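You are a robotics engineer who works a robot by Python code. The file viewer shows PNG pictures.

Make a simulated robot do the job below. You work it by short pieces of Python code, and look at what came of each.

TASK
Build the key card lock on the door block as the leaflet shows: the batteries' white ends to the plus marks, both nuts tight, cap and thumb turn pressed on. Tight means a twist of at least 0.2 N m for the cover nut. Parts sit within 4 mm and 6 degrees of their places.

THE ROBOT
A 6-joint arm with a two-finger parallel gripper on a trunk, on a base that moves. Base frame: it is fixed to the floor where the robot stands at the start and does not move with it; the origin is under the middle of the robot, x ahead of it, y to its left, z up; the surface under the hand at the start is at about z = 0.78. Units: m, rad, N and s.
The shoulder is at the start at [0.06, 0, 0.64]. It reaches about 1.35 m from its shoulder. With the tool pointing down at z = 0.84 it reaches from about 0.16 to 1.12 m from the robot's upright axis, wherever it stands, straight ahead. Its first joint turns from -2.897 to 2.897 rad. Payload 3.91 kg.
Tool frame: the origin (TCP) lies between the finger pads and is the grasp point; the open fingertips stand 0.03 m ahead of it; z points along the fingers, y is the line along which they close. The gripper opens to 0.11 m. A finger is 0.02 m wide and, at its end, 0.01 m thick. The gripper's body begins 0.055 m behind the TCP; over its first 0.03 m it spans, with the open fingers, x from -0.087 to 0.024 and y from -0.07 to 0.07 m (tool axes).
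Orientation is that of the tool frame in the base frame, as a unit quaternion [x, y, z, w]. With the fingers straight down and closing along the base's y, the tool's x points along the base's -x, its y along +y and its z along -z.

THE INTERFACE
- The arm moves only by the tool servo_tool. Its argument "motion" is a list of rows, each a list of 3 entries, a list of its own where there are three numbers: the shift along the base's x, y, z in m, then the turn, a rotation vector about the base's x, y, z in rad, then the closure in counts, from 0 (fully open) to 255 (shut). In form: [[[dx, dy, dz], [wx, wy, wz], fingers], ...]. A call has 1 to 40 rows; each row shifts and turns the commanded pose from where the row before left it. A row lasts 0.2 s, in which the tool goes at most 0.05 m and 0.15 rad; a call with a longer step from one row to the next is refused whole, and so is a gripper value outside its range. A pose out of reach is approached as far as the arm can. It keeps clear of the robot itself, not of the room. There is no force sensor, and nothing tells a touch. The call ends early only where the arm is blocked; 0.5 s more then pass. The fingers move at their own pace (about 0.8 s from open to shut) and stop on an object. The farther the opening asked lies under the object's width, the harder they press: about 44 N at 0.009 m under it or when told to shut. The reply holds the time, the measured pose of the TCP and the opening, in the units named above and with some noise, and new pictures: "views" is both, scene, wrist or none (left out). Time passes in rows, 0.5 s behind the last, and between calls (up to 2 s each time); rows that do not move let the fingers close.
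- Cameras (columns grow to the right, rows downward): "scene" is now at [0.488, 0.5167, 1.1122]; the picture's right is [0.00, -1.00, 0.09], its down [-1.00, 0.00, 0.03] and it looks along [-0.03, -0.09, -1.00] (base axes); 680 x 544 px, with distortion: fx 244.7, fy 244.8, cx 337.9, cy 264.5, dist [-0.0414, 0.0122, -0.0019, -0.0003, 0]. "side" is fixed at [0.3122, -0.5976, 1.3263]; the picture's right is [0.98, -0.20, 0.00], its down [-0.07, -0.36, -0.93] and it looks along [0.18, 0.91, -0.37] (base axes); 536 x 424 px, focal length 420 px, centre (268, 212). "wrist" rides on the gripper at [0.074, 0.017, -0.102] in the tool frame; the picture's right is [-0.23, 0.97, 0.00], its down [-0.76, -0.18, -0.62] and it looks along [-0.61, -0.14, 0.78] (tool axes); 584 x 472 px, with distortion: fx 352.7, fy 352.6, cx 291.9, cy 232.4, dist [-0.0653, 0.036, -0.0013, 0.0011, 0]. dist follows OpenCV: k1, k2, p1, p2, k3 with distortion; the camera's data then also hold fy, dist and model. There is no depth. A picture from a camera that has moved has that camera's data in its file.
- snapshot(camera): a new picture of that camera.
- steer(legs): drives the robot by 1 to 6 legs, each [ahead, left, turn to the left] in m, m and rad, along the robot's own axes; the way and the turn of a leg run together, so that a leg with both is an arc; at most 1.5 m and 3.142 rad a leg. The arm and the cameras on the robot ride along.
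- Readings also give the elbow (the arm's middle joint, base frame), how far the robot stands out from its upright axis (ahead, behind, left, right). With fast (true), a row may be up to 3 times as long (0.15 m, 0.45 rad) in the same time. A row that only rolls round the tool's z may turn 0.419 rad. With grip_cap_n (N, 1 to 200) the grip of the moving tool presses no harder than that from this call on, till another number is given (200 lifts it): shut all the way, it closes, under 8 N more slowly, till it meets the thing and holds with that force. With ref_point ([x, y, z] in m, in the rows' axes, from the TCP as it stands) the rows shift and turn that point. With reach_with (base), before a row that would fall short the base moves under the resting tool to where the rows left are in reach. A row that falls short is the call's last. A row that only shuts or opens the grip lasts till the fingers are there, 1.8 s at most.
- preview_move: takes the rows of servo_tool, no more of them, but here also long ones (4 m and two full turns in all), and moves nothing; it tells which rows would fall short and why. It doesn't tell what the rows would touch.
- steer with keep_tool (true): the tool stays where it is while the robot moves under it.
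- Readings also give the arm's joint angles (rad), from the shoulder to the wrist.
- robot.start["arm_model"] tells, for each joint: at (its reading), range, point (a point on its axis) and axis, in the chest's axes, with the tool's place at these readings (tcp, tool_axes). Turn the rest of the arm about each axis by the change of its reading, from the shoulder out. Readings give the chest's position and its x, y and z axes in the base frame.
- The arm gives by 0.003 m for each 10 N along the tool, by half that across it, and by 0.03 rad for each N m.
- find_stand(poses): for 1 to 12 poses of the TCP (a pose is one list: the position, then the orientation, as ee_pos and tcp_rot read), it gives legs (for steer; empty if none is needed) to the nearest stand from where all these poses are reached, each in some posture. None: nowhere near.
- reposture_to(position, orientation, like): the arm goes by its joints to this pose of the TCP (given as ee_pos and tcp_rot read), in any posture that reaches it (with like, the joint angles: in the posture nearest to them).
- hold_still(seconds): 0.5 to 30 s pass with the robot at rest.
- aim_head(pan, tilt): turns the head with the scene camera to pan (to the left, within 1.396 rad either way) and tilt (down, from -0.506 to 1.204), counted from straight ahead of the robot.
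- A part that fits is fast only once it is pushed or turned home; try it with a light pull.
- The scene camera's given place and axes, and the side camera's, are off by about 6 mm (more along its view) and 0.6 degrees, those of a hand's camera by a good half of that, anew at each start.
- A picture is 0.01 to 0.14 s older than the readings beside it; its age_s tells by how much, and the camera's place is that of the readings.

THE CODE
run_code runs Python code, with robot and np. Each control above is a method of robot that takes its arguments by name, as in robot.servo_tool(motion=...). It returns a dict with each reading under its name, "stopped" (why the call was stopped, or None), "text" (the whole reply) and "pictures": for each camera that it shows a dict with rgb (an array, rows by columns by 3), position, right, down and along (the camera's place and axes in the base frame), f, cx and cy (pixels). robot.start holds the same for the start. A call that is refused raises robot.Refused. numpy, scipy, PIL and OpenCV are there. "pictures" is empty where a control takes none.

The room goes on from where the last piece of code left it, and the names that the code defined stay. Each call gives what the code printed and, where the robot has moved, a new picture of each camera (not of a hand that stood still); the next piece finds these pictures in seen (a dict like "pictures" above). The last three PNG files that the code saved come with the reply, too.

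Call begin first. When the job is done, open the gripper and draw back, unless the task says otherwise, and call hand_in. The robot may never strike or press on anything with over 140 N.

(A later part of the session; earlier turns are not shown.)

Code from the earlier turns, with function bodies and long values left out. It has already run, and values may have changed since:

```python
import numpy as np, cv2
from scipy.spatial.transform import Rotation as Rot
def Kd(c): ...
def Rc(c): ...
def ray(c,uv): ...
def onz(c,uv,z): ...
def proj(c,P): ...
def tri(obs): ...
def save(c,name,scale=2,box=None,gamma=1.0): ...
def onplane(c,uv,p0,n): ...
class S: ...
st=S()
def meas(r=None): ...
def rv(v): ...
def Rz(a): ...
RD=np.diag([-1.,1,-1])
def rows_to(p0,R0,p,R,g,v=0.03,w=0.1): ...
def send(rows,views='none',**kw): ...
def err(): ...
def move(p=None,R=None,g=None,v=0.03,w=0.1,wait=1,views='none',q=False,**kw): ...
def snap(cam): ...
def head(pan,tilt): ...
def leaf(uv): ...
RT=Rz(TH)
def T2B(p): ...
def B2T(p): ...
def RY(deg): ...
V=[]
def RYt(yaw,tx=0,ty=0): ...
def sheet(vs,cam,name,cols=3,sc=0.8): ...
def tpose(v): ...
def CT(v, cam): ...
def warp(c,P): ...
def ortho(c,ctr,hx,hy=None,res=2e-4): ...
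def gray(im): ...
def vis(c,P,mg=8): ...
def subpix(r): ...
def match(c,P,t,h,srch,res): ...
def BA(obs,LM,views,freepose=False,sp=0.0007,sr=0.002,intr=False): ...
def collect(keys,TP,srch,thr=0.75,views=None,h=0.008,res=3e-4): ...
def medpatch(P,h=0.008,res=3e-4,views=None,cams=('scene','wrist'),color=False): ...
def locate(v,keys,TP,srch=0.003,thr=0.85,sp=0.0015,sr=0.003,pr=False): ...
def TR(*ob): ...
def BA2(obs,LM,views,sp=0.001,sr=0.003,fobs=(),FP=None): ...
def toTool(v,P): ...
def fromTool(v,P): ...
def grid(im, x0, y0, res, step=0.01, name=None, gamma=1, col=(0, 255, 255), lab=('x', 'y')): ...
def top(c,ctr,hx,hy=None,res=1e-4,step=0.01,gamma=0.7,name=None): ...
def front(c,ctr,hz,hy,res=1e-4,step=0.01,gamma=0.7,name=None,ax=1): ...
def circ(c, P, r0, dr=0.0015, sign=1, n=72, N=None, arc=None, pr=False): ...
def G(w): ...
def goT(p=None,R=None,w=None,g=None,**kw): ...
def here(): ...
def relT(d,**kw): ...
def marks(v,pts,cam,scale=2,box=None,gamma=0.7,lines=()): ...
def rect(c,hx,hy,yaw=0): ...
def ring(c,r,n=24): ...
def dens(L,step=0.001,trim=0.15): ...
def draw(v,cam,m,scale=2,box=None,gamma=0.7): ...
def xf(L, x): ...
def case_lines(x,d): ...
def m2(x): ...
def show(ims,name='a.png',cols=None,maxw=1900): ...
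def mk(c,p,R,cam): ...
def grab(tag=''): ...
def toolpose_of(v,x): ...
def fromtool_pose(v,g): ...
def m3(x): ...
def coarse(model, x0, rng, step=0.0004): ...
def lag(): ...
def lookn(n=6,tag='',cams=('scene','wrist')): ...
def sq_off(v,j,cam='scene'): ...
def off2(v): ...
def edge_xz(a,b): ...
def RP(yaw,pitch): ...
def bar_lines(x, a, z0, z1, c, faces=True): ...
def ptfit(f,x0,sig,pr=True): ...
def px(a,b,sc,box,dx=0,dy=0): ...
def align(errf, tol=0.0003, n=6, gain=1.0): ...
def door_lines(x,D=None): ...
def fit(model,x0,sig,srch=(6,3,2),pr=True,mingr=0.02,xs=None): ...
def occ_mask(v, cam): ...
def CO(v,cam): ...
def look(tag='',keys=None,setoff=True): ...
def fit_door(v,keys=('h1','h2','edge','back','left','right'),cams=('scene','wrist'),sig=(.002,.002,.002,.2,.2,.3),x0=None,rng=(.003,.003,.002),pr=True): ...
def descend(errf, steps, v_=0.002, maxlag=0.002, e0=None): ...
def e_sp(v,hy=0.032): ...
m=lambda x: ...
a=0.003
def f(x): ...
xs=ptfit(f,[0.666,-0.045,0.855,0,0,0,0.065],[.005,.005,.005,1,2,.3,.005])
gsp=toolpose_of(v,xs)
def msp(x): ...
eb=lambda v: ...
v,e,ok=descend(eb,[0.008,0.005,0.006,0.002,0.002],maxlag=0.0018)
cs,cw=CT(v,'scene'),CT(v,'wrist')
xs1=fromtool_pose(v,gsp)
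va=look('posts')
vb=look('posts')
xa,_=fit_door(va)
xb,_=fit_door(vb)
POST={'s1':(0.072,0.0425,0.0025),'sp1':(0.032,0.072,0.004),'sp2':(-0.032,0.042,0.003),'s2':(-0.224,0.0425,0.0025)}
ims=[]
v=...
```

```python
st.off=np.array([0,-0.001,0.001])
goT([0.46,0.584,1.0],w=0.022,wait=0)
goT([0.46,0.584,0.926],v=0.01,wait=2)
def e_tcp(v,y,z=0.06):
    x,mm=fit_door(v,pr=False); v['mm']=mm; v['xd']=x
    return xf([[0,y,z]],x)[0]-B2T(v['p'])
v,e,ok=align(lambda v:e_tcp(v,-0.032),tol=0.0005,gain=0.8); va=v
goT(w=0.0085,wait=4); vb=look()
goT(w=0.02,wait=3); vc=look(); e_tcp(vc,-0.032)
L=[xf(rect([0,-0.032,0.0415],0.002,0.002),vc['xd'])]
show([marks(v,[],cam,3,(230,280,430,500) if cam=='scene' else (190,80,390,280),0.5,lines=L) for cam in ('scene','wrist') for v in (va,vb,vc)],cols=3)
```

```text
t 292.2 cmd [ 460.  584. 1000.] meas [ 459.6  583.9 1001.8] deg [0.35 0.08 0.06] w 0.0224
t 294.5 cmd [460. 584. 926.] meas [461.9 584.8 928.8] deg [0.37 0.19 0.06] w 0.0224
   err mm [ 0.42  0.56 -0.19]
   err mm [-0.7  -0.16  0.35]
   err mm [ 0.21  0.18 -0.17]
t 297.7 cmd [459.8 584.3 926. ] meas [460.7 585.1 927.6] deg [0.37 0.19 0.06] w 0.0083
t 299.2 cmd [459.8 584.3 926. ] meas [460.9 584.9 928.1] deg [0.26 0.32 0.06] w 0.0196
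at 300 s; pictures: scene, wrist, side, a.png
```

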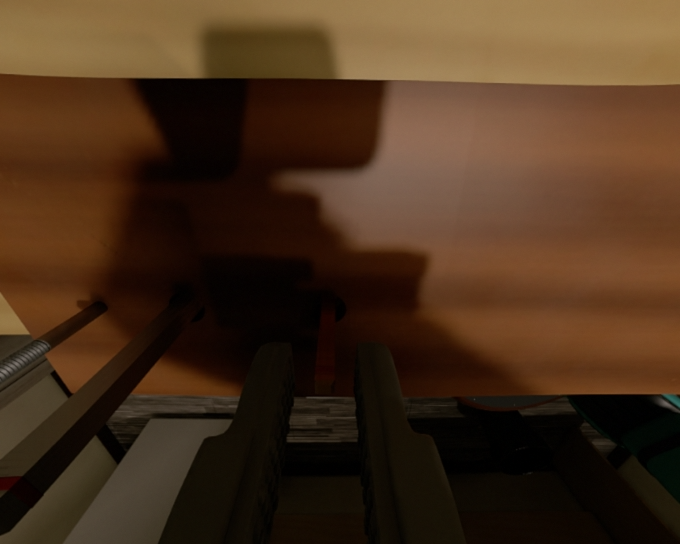

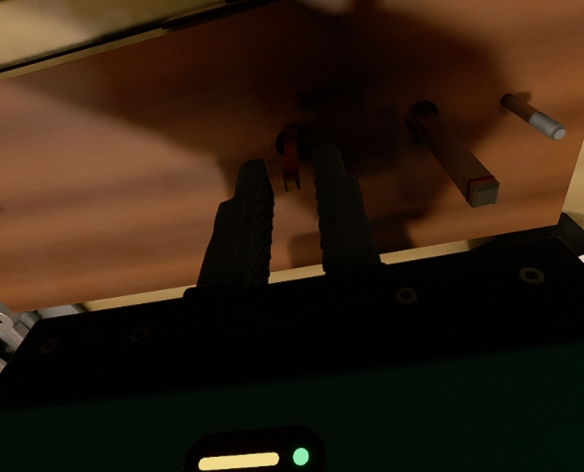

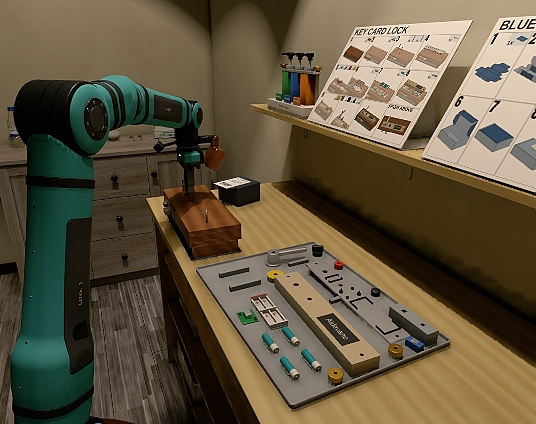

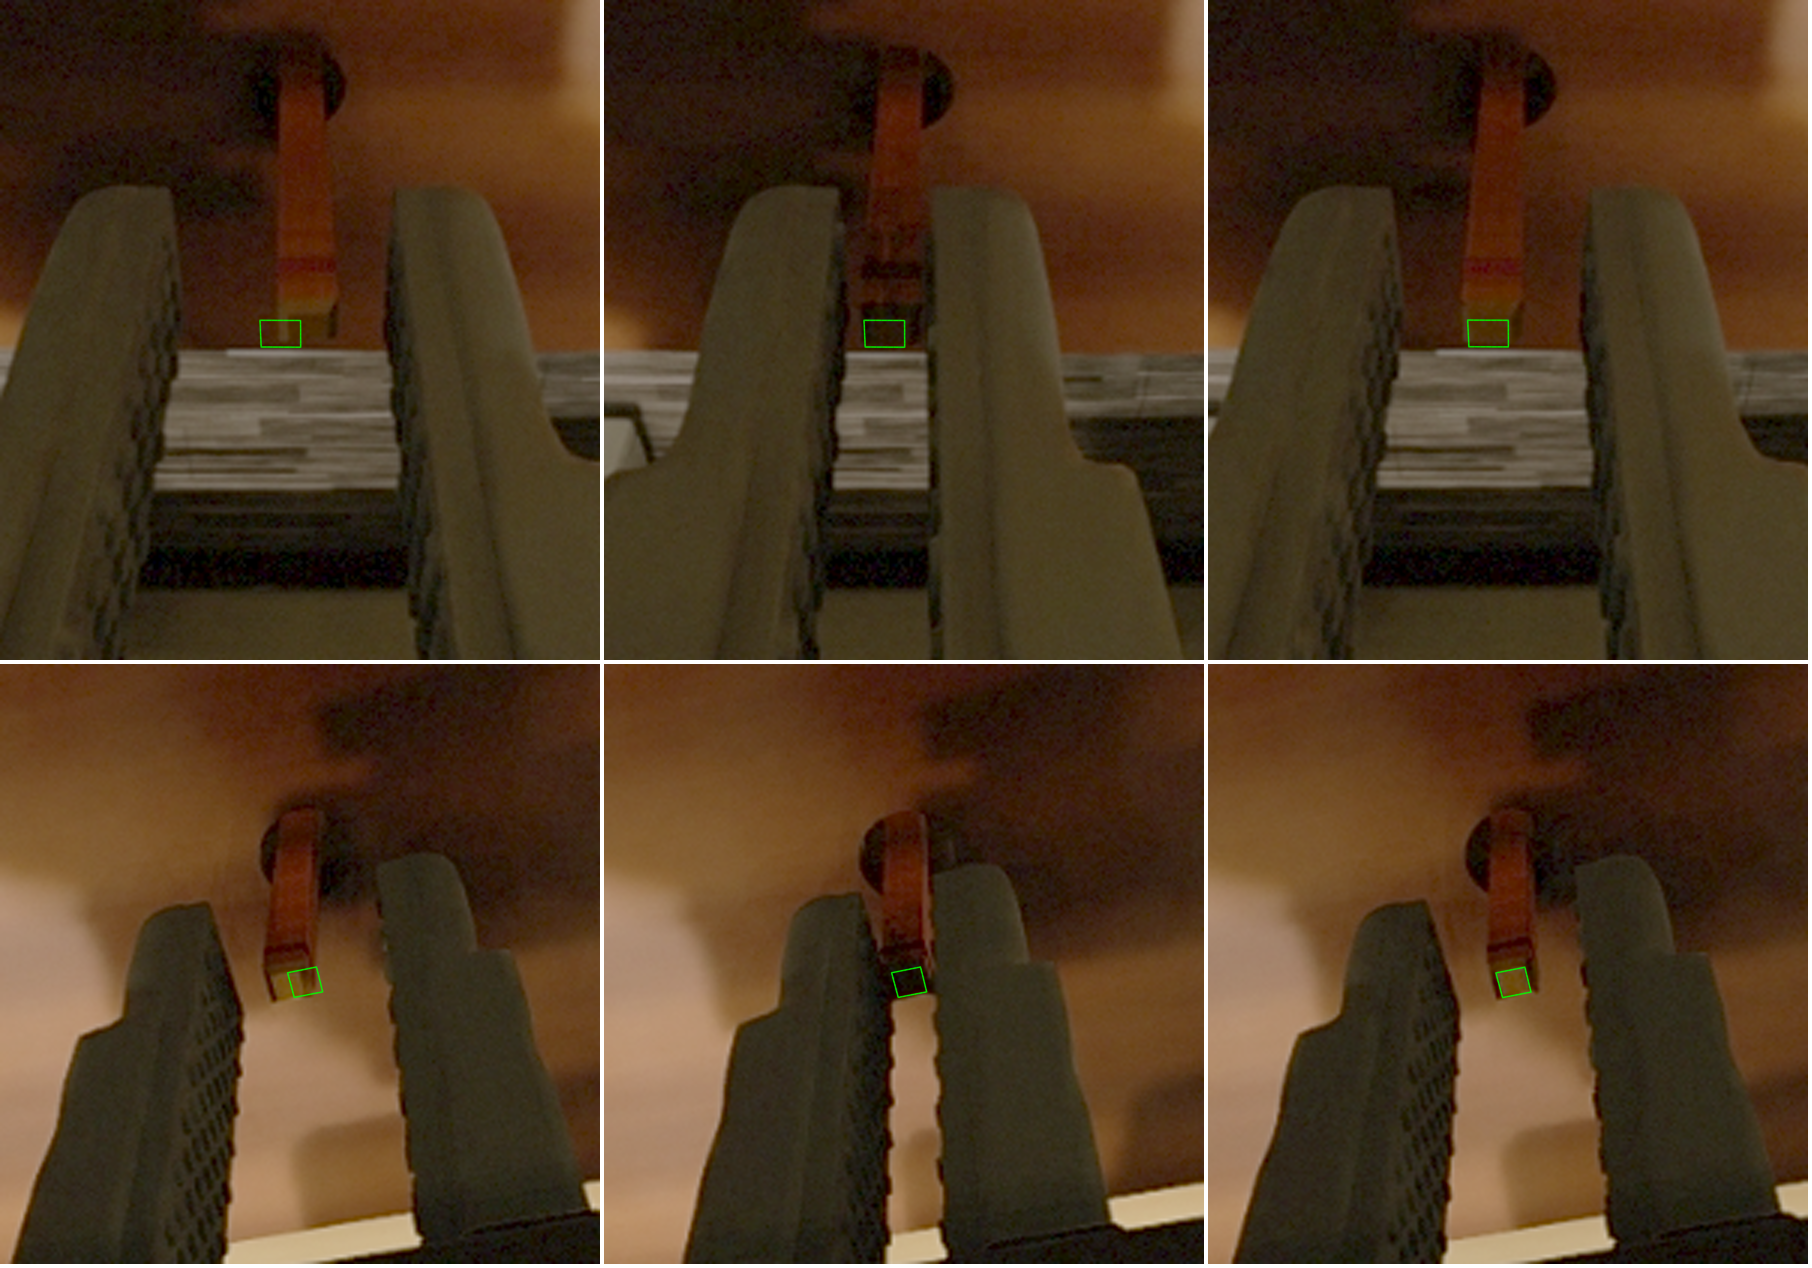

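```python
relT([0,0,0.075],v=0.015,wait=0)
st.off=np.zeros(3)
goT([0.55,0.25,1.0],RY(0),w=0.11,wait=0,v=0.04,q=True)
good2=['cv1','cv2','cv3','cv4','lab1','lab2','lab3','lab4','txt','txt2','yel','lev','pl1','pl2','pl3','pl4','red','pcb','nut1','nut2']
nP=len(V)
for p,R in [((0.64,0.10,0.90),RP(0,15)),((0.64,-0.05,0.90),RP(0,15)),((0.68,0.06,0.90),RY(-87)),((0.685,-0.02,0.90),RY(-87))]:
    goT(p,R,wait=2); v=look('plate',good2,setoff=False)
show([marks(v,[],cam,1.35,None if cam=='scene' else (0,0,584,350)) for v in V[nP:] for cam in ['scene']],cols=2)
show([top(CT(V[nP],'scene'),[0.68,0.10,0.804],0.04,0.095,res=1e-4),top(CT(V[nP+1],'scene'),[0.688,-0.05,0.797],0.04,0.095,res=1e-4)],'b.png',cols=1)
```

```text
t 301.0 cmd [ 459.8  584.3 1001. ] meas [ 461.1  585.4 1003.4] deg [0.37 0.19 0.05] w 0.0196
t 305.9 cmd [640. 100. 900.] meas [640.5  98.9 904.6] deg [0.37 0.05 0.21] w 0.1099
n 4 res 0.24 dp [-0.59 -1.57  5.61] dr [ 0.1  -0.03  0.14]
t 308.4 cmd [640. -50. 900.] meas [641.2 -49.  902.4] deg [0.37 0.05 0.21] w 0.1099
n 9 res 0.08 dp [ 0.67 -0.37  4.62] dr [ 0.23 -0.38 -0.04]
t 313.0 cmd [680.  60. 900.] meas [679.4  60.  903.4] deg [-0.26 -0.22 -0.14] w 0.1099
n 3 res 0.09 dp [-0.69 -2.67  5.18] dr [ 0.01  0.07 -0.09]
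t 314.6 cmd [685. -20. 900.] meas [685.8 -19.6 905. ] deg [-0.1  -0.24 -0.05] w 0.1099
n 2 res 0.11 dp [ 1.01 -1.69  7.11] dr [-0.09 -0.   -0.06]
at 315 s; pictures: scene, wrist, side, a.png, b.png
```

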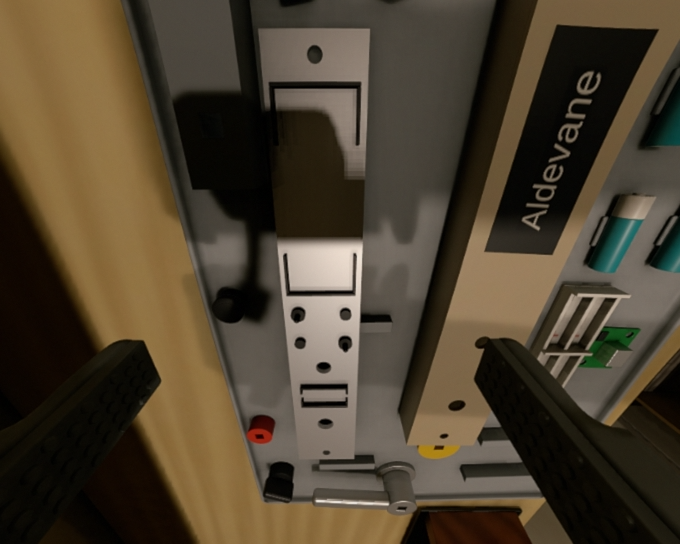

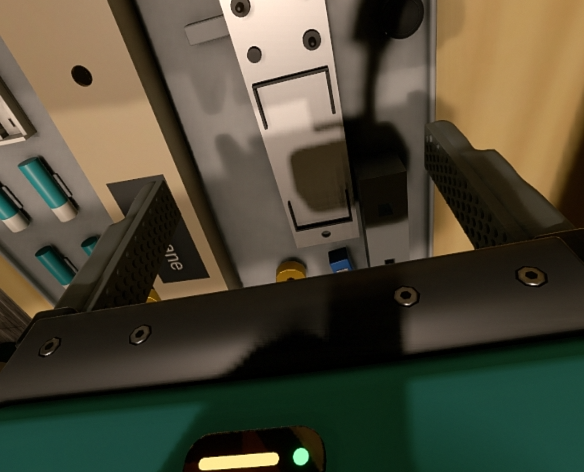

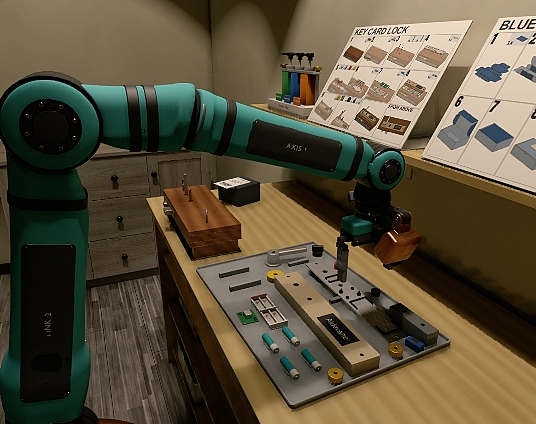

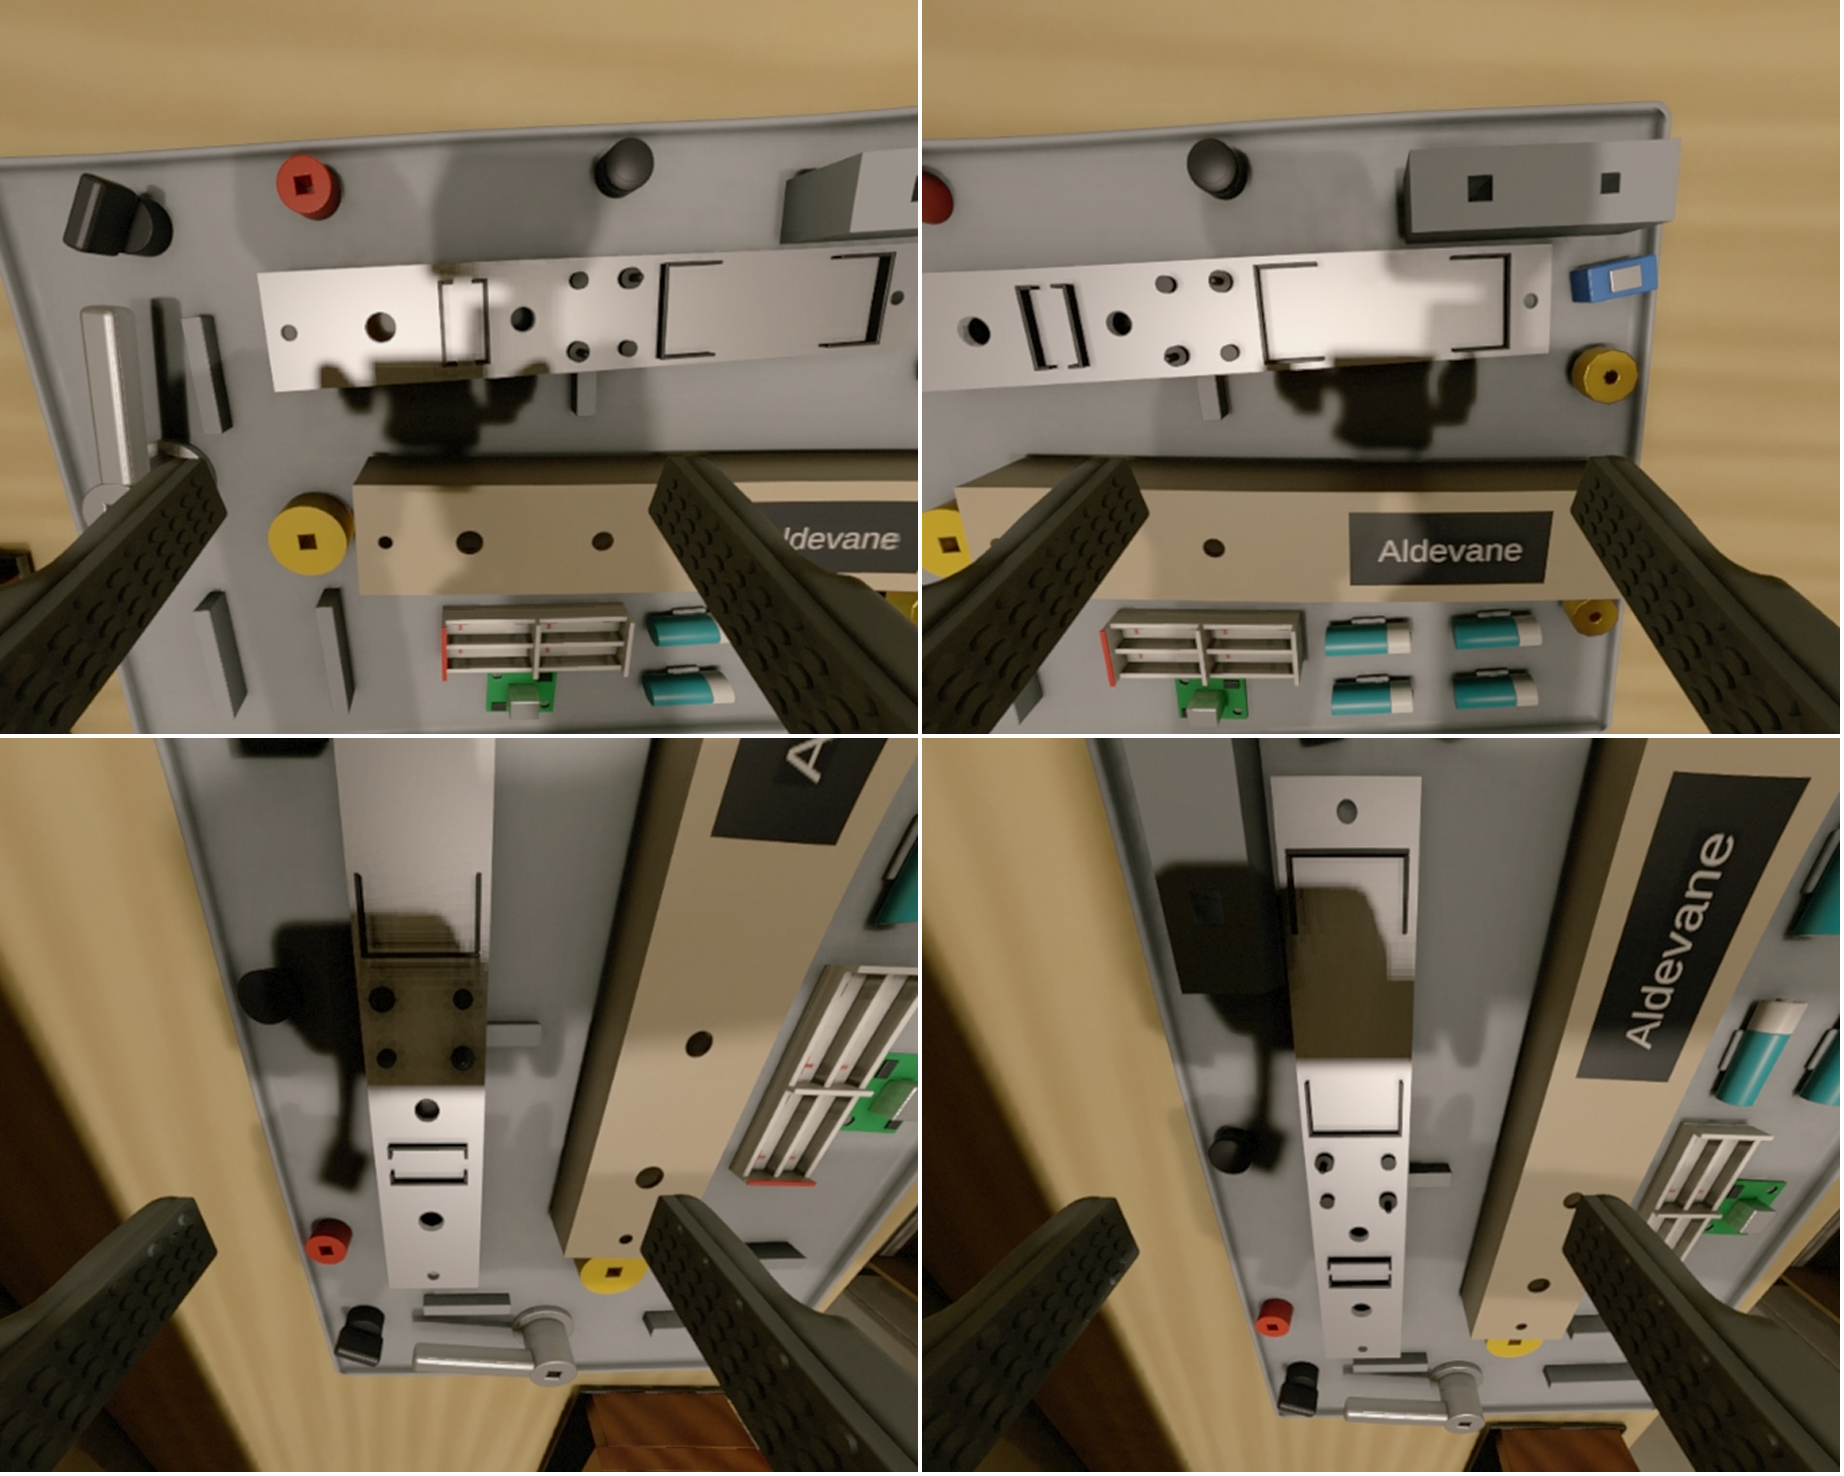

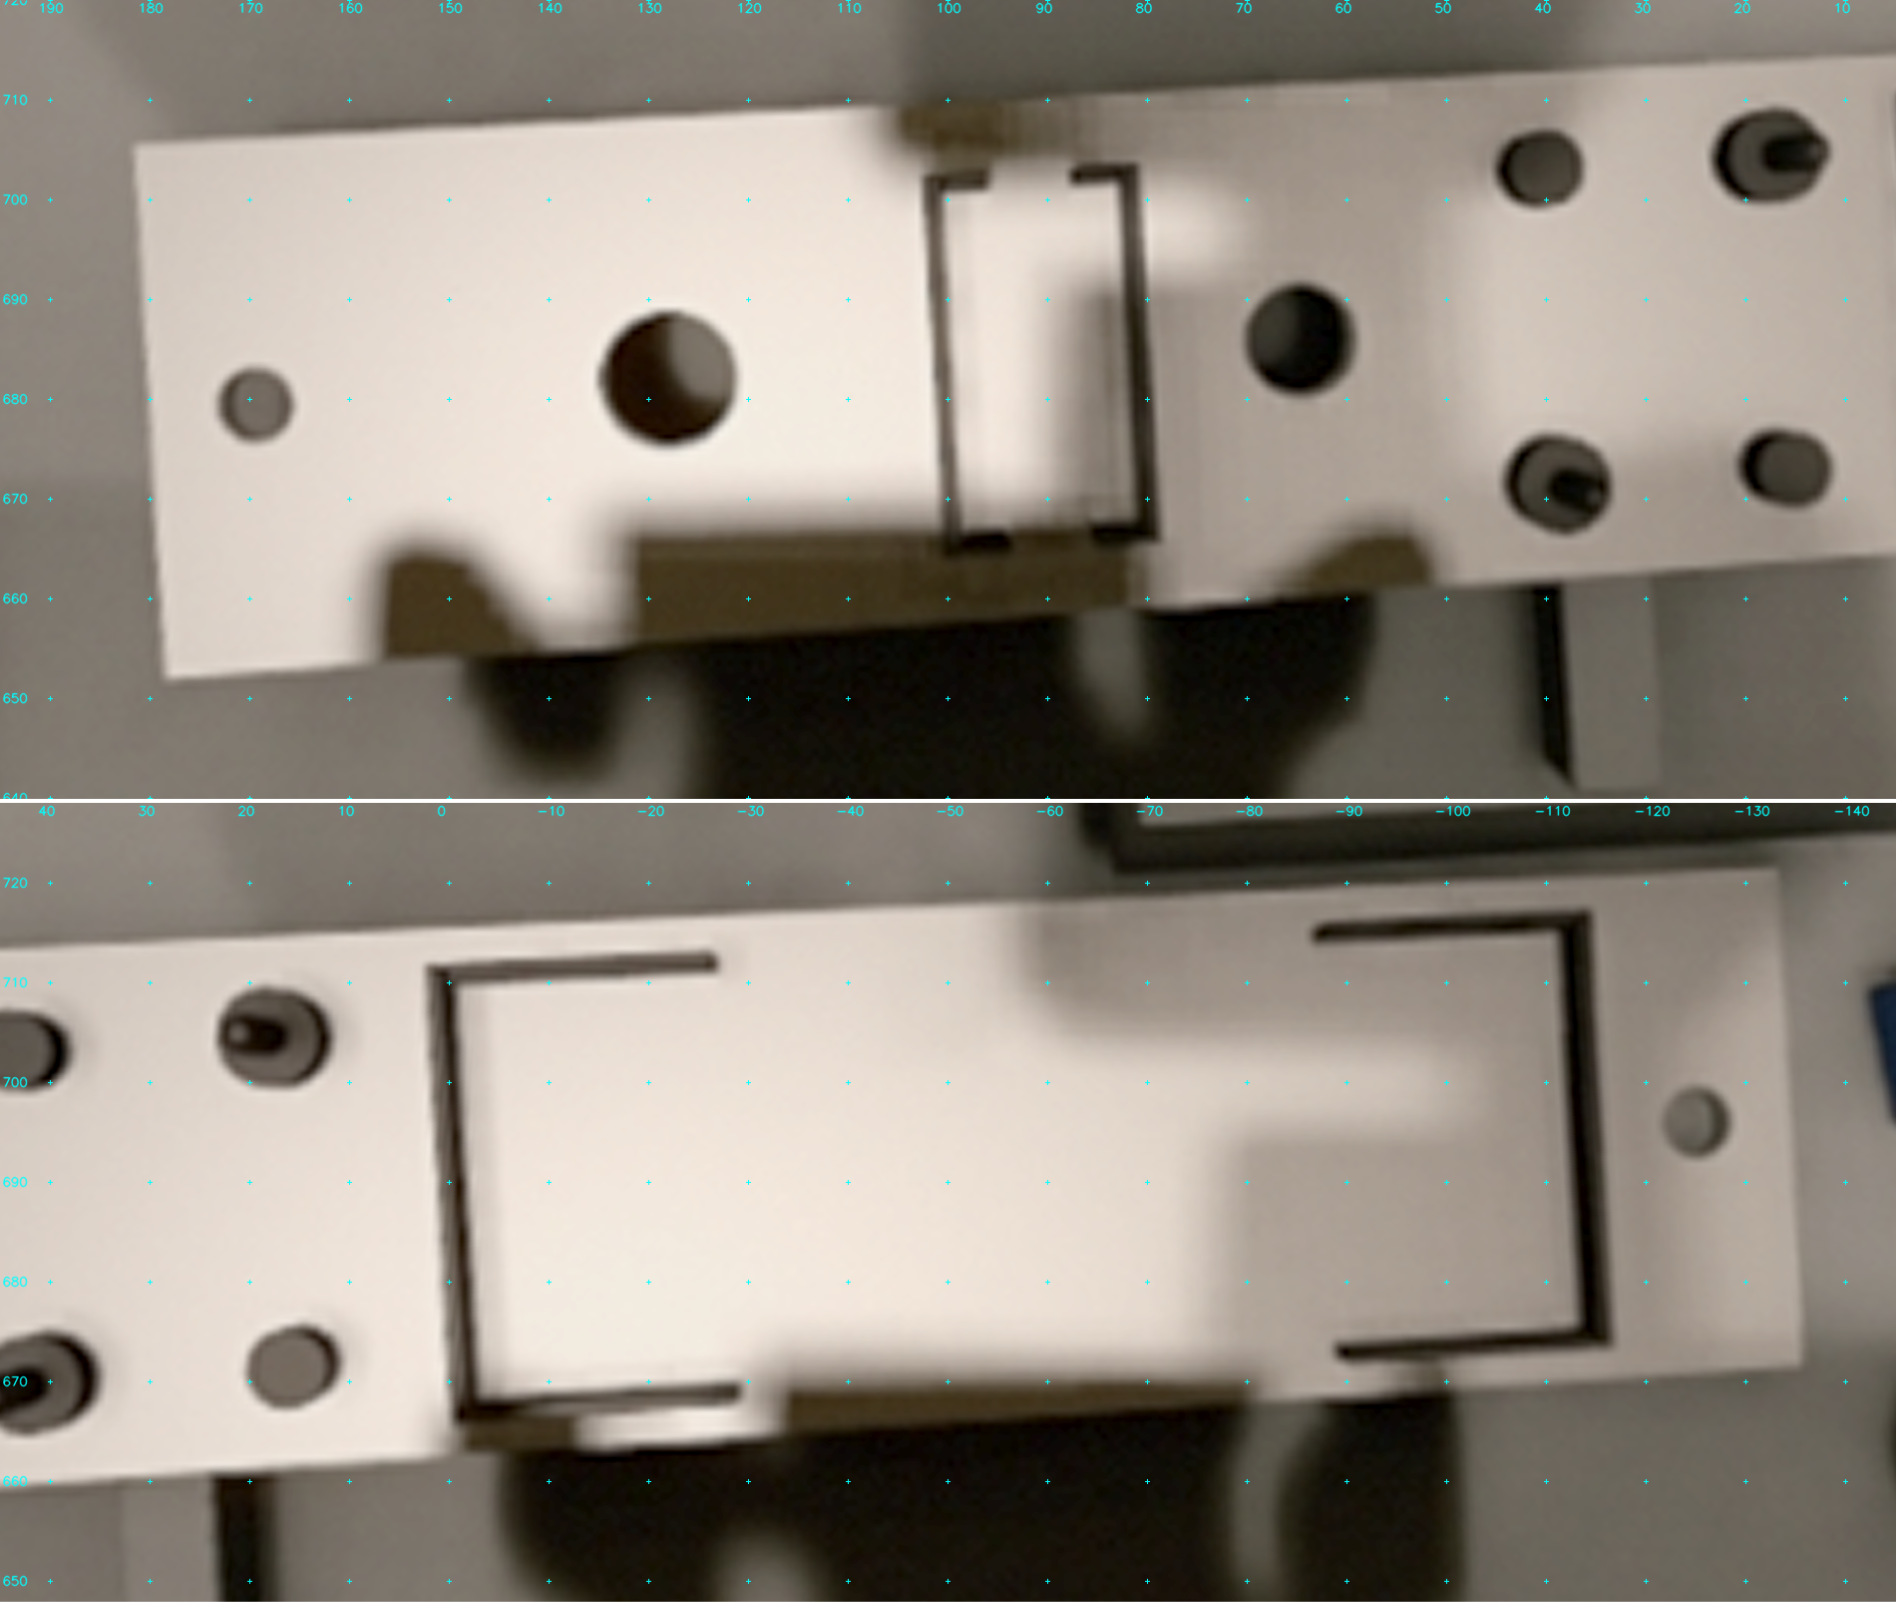

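```python
PD=np.array([0.026,0.083,-0.235,0.0036,0.0066,0.0053,0.072,-0.224])
def plate_lines(x,D=None):
    w,l,r_,a,b,c_,y1,y2=PD if D is None else D
    ys=np.linspace(l,r_,6)
    return dict(s1=xf(ring([0,y1,0],a,16),x),h1=xf(ring([0,0.032,0],b),x),h2=xf(ring([0,-0.032,0],c_),x),s2=xf(ring([0,y2,0],a,16),x),
      far=xf([[w,y,0] for y in ys],x),near=xf([[-w,y,0] for y in ys],x),left=xf([[w,l,0],[-w,l,0]],x),right=xf([[w,r_,0],[-w,r_,0]],x))
xp=np.array([0.6835,0.0965,0.8035,3.1,0,3.2])
for v in V[nP:]+[V[1],V[2]]:
    cc=[CO(v,'scene'),CO(v,'wrist')]
    m=lambda x:[(c,L) for c in cc for k,L in plate_lines(x[:6],x[6:]).items()]
    x=coarse(m,np.r_[xp,PD],(.003,.003,.003),0.0006); x=fit(m,x,[.002,.002,.002,.5,.5,.5]+[.0007]*8,srch=(5,3,2,2))
v=V[nP]; cc=[CO(v,'scene'),CO(v,'wrist')]; x=fit(m,np.r_[xp,PD],[.002,.002,.002,.5,.5,.5]+[.0007]*8,srch=(5,3,2,2),pr=False)
show([draw(v,'scene',m(x),2.5,(150,150,680,330)),draw(v,'wrist',m(x),2.5,(0,50,584,300))],cols=1)
```

```text
fit n 787 med px 0.2 inl 0.79 x [ 0.6836  0.0962  0.8011  3.3848 -2.6619  3.203   0.0266  0.0828 -0.2363  0.0037  0.0067  0.0052  0.0728 -0.2265]
fit n 627 med px 0.09 inl 0.95 x [ 0.6837  0.0958  0.804   3.5265 -0.1584  3.1438  0.0262  0.083  -0.2349  0.0036  0.0068  0.0058  0.072  -0.2248]
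fit n 496 med px 0.08 inl 0.99 x [ 0.6837  0.0958  0.8033  3.934   0.0797  3.238   0.0262  0.0822 -0.235   0.0033  0.0066  0.0058  0.0721 -0.224 ]
fit n 633 med px 0.07 inl 1.0 x [ 0.6836  0.0959  0.8038  3.5136  0.0917  3.2602  0.0261  0.0823 -0.2348  0.0036  0.0065  0.0056  0.0721 -0.2246]
fit n 554 med px 0.25 inl 0.83 x [ 0.6834  0.0962  0.8019  3.5412 -1.8957  3.1764  0.0264  0.0823 -0.235   0.0035  0.006   0.0044  0.0715 -0.224 ]
fit n 669 med px 0.08 inl 0.99 x [ 0.6836  0.0957  0.8036  3.5759  0.0875  3.2005  0.0261  0.0821 -0.2348  0.0036  0.0067  0.0058  0.072  -0.2246]
at 315 s; pictures: a.png
```

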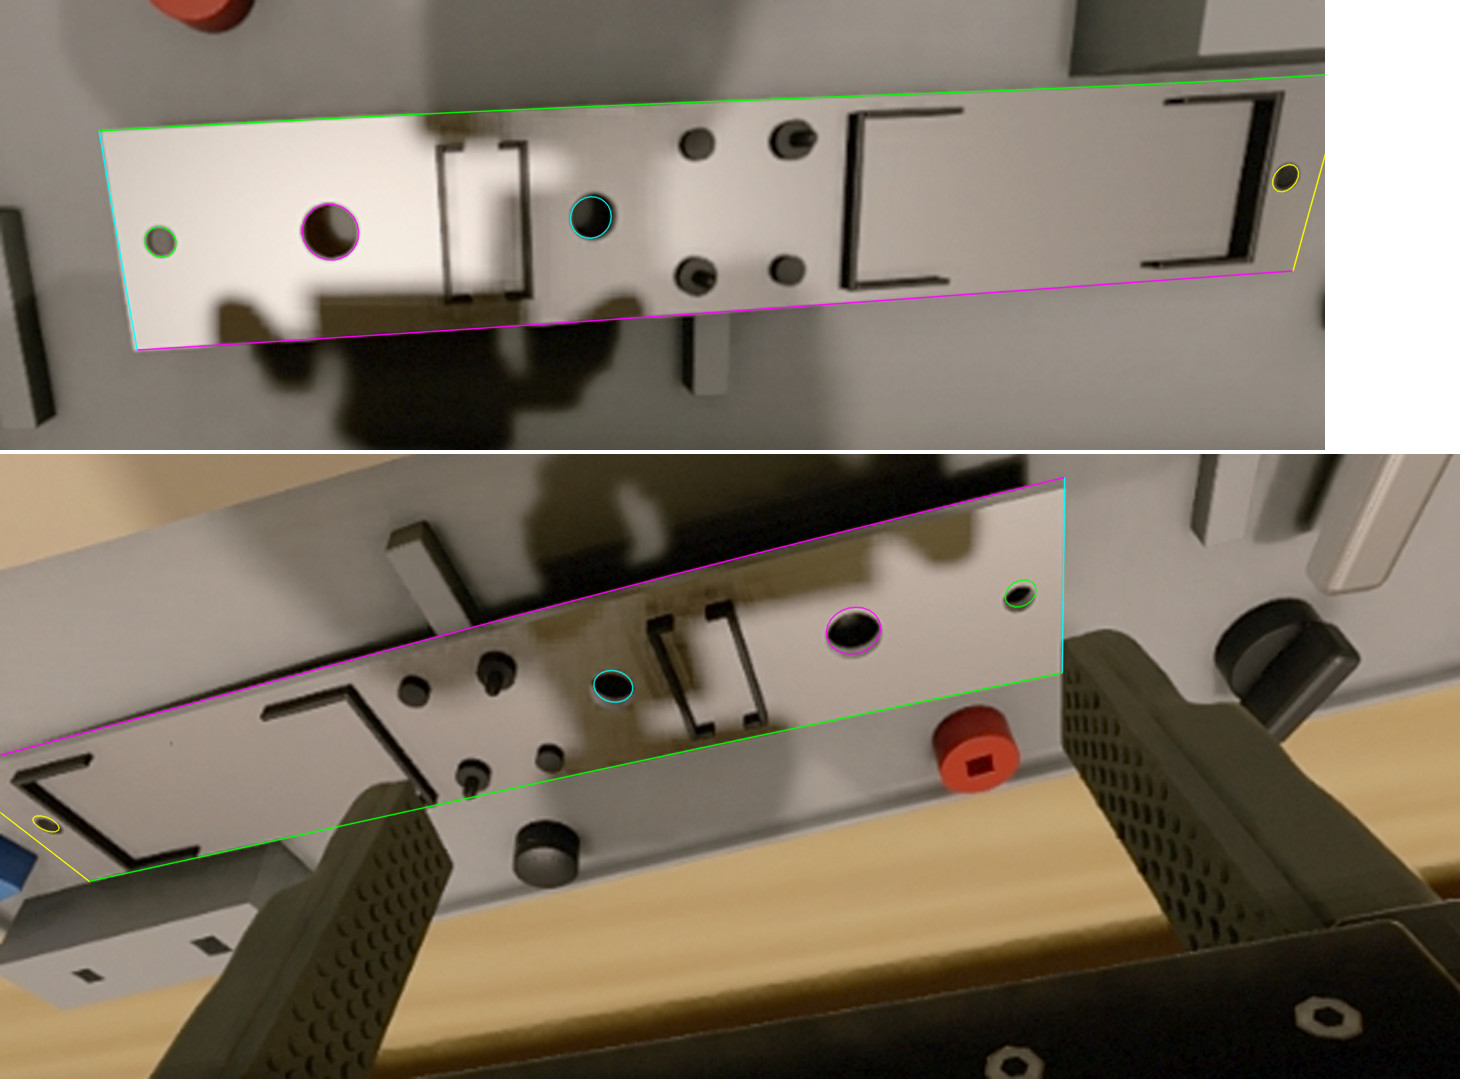

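```python
PD=np.array([0.0261,0.0822,-0.2348,0.0036,0.00665,0.0057,0.072,-0.2245]); PT=0.003
def local_cam(c,x): return (np.array(c['position'])-x[:3])@rv(np.radians(x[3:6]))
def plate_m(x,cc,ref,keys=None):
    out=[]
    for c in cc:
        D=plate_lines(x); C=local_cam(c,ref); dn=rv(np.radians(x[3:6]))@[0,0,-PT]
        for k,cond in [('far',C[0]>PD[0]),('near',C[0]<-PD[0]),('left',C[1]>PD[1]),('right',C[1]<PD[2])]:
            if cond: D[k]=D[k]+dn
        out+=[(c,L) for k,L in D.items() if keys is None or k in keys]
    return out
def fit_plate(v,x0,sig=(.002,.002,.002,.4,.4,.5),rng=(.003,.003,.003),pr=True,cams=('scene','wrist'),keys=None):
    cc=[CO(v,cam) for cam in cams]; m=lambda x:plate_m(x,cc,x0,keys)
    x=coarse(m,x0,rng,0.0006); x=fit(m,x,sig,srch=(4,3,2,2),pr=pr); return x,m(x)
def sync(a=1.0):
    st.off=st.off+a*lag()
def Robj(x,yaw): return RT@rv(np.radians(x[3:6]))@Rz(np.radians(yaw))@RD
xp=np.array([0.6836,0.0958,0.8037,3.55,0.1,3.2])
sync()
gl=np.array([0,-0.093,0.03-0.003-0.002])
goT(xf([gl+[0,0,0.04]],xp)[0],Robj(xp,-90),w=0.06,wait=2)
def e_pl(v):
    x,mm=fit_plate(v,xp); v['mm']=mm; v['x']=x; return xf([gl],x)[0]-B2T(v['p'])
v=look(); e=e_pl(v); print(e*1e3)
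relT(e+[0,0,0.012],v=0.008,wait=2); v=look(); e=e_pl(v); print(e*1e3)
relT(e,v=0.004,wait=2); v=look(); e=e_pl(v); print(e*1e3)
show([draw(v,'scene',v['mm'],1.4),draw(v,'wrist',v['mm'],1.6,(0,0,584,330))])
```

```text
t 315.9 cmd [689.   -0.9 862.8] meas [687.5  -2.5 863.2] deg [-0.04 -0.07  0.16] w 0.0599
fit n 506 med px 0.1 inl 1.0 x [0.6848 0.0978 0.804  3.5835 0.2915 3.2587]
[  1.2631   4.4519 -39.7266]
t 317.5 cmd [690.3   3.6 835.1] meas [689.8   0.9 833.4] deg [-0.04 -0.07  0.25] w 0.0599
fit n 487 med px 0.18 inl 0.95 x [0.6835 0.0973 0.8045 3.5561 0.2629 3.2574]
[ -1.3063  -0.4749 -11.3776]
t 318.9 cmd [689.    3.1 823.7] meas [689.7   0.6 821.6] deg [-0.04 -0.07  0.16] w 0.0599
fit n 365 med px 0.16 inl 0.95 x [0.6835 0.0979 0.8058 3.5687 0.2421 3.1533]
[-0.2311  0.5444  1.2203]
at 319 s; pictures: scene, wrist, side, a.png
```

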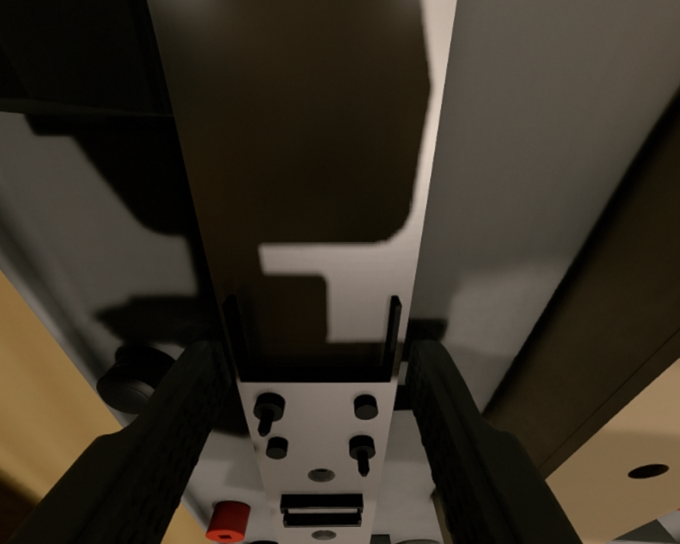

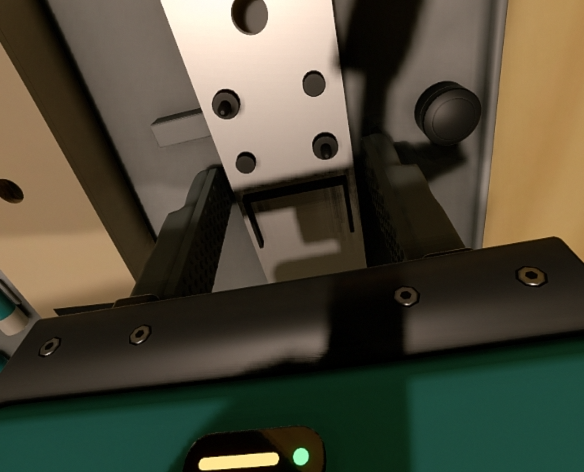

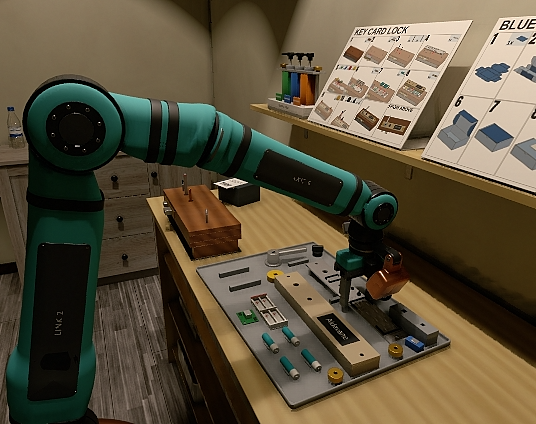

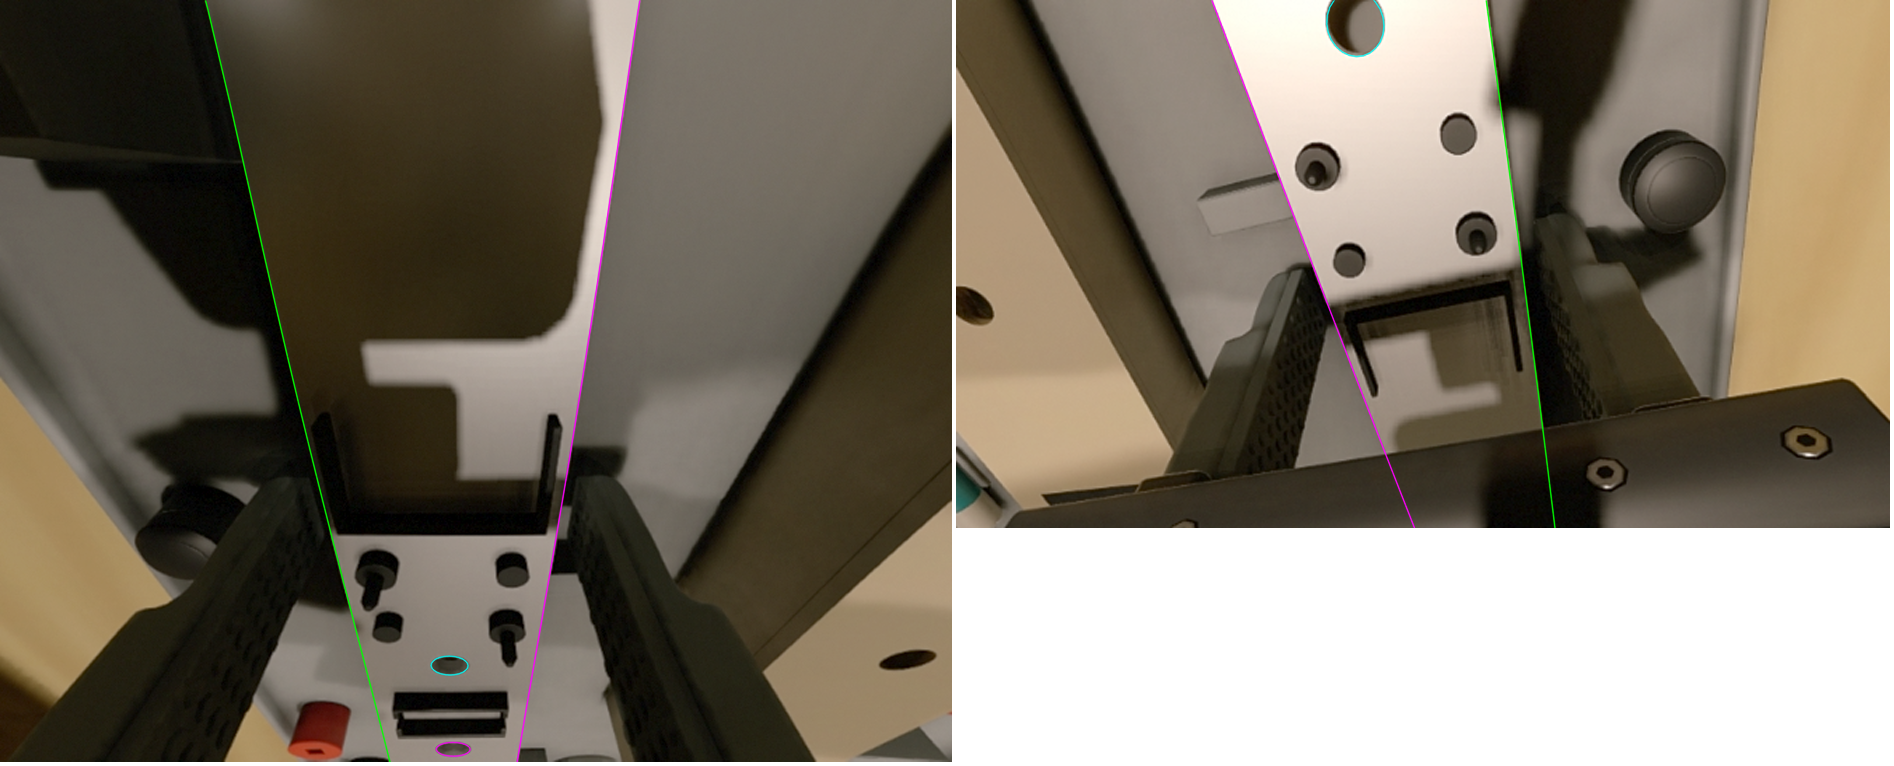

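```python
relT([0,0,0.0006],wait=1,q=True); v0=look(); e_pl(v0); g0=toolpose_of(v0,v0['x'])
goT(g=255,wait=3)
relT([0,0,0.012],v=0.003,wait=2); v1=look(); x,mm=fit_plate(v1,fromtool_pose(v1,g0),sig=(.002,.002,.002,1,.5,.5)); g1=toolpose_of(v1,x)
print(g0[0],g1[0],np.degrees(Rot.from_matrix(g1[1]@g0[1].T).as_rotvec()))
relT([0,0,0.035],v=0.006,wait=2); v1=look(); x,mm=fit_plate(v1,fromtool_pose(v1,g1),sig=(.002,.002,.002,1,.5,.5)); g1=toolpose_of(v1,x)
print(g0[0],g1[0],np.degrees(Rot.from_matrix(g1[1]@g0[1].T).as_rotvec()))
show([draw(v1,'scene',mm,1.4),draw(v1,'wrist',mm,1.6,(0,0,584,330))])
```

```text
fit n 370 med px 0.18 inl 0.95 x [0.6835 0.0976 0.8056 3.5846 0.1451 3.2284]
t 321.2 cmd [689.    3.1 824.3] meas [687.4   0.8 822. ] deg [-0.11  0.02  0.17] w 0.0515
t 322.5 cmd [689.    3.1 836.3] meas [688.3   1.2 836.6] deg [-0.11  0.02  0.17] w 0.0515
fit n 341 med px 0.18 inl 0.92 x [0.6836 0.0976 0.8175 3.504  0.2808 3.1804]
[0.0934 0.0002 0.0245] [0.0934 0.0002 0.0244] [ 0.0482 -0.0048 -0.0418]
t 324.6 cmd [689.    3.1 871.3] meas [689.4  -0.3 869.7] deg [-0.11  0.02  0.17] w 0.0515
fit n 341 med px 0.2 inl 0.94 x [0.6836 0.0977 0.8525 3.5044 0.2096 3.1871]
[0.0934 0.0002 0.0245] [0.0934 0.0002 0.0244] [-0.0227 -0.0066 -0.0506]
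at 325 s; pictures: scene, wrist, side, a.png
```

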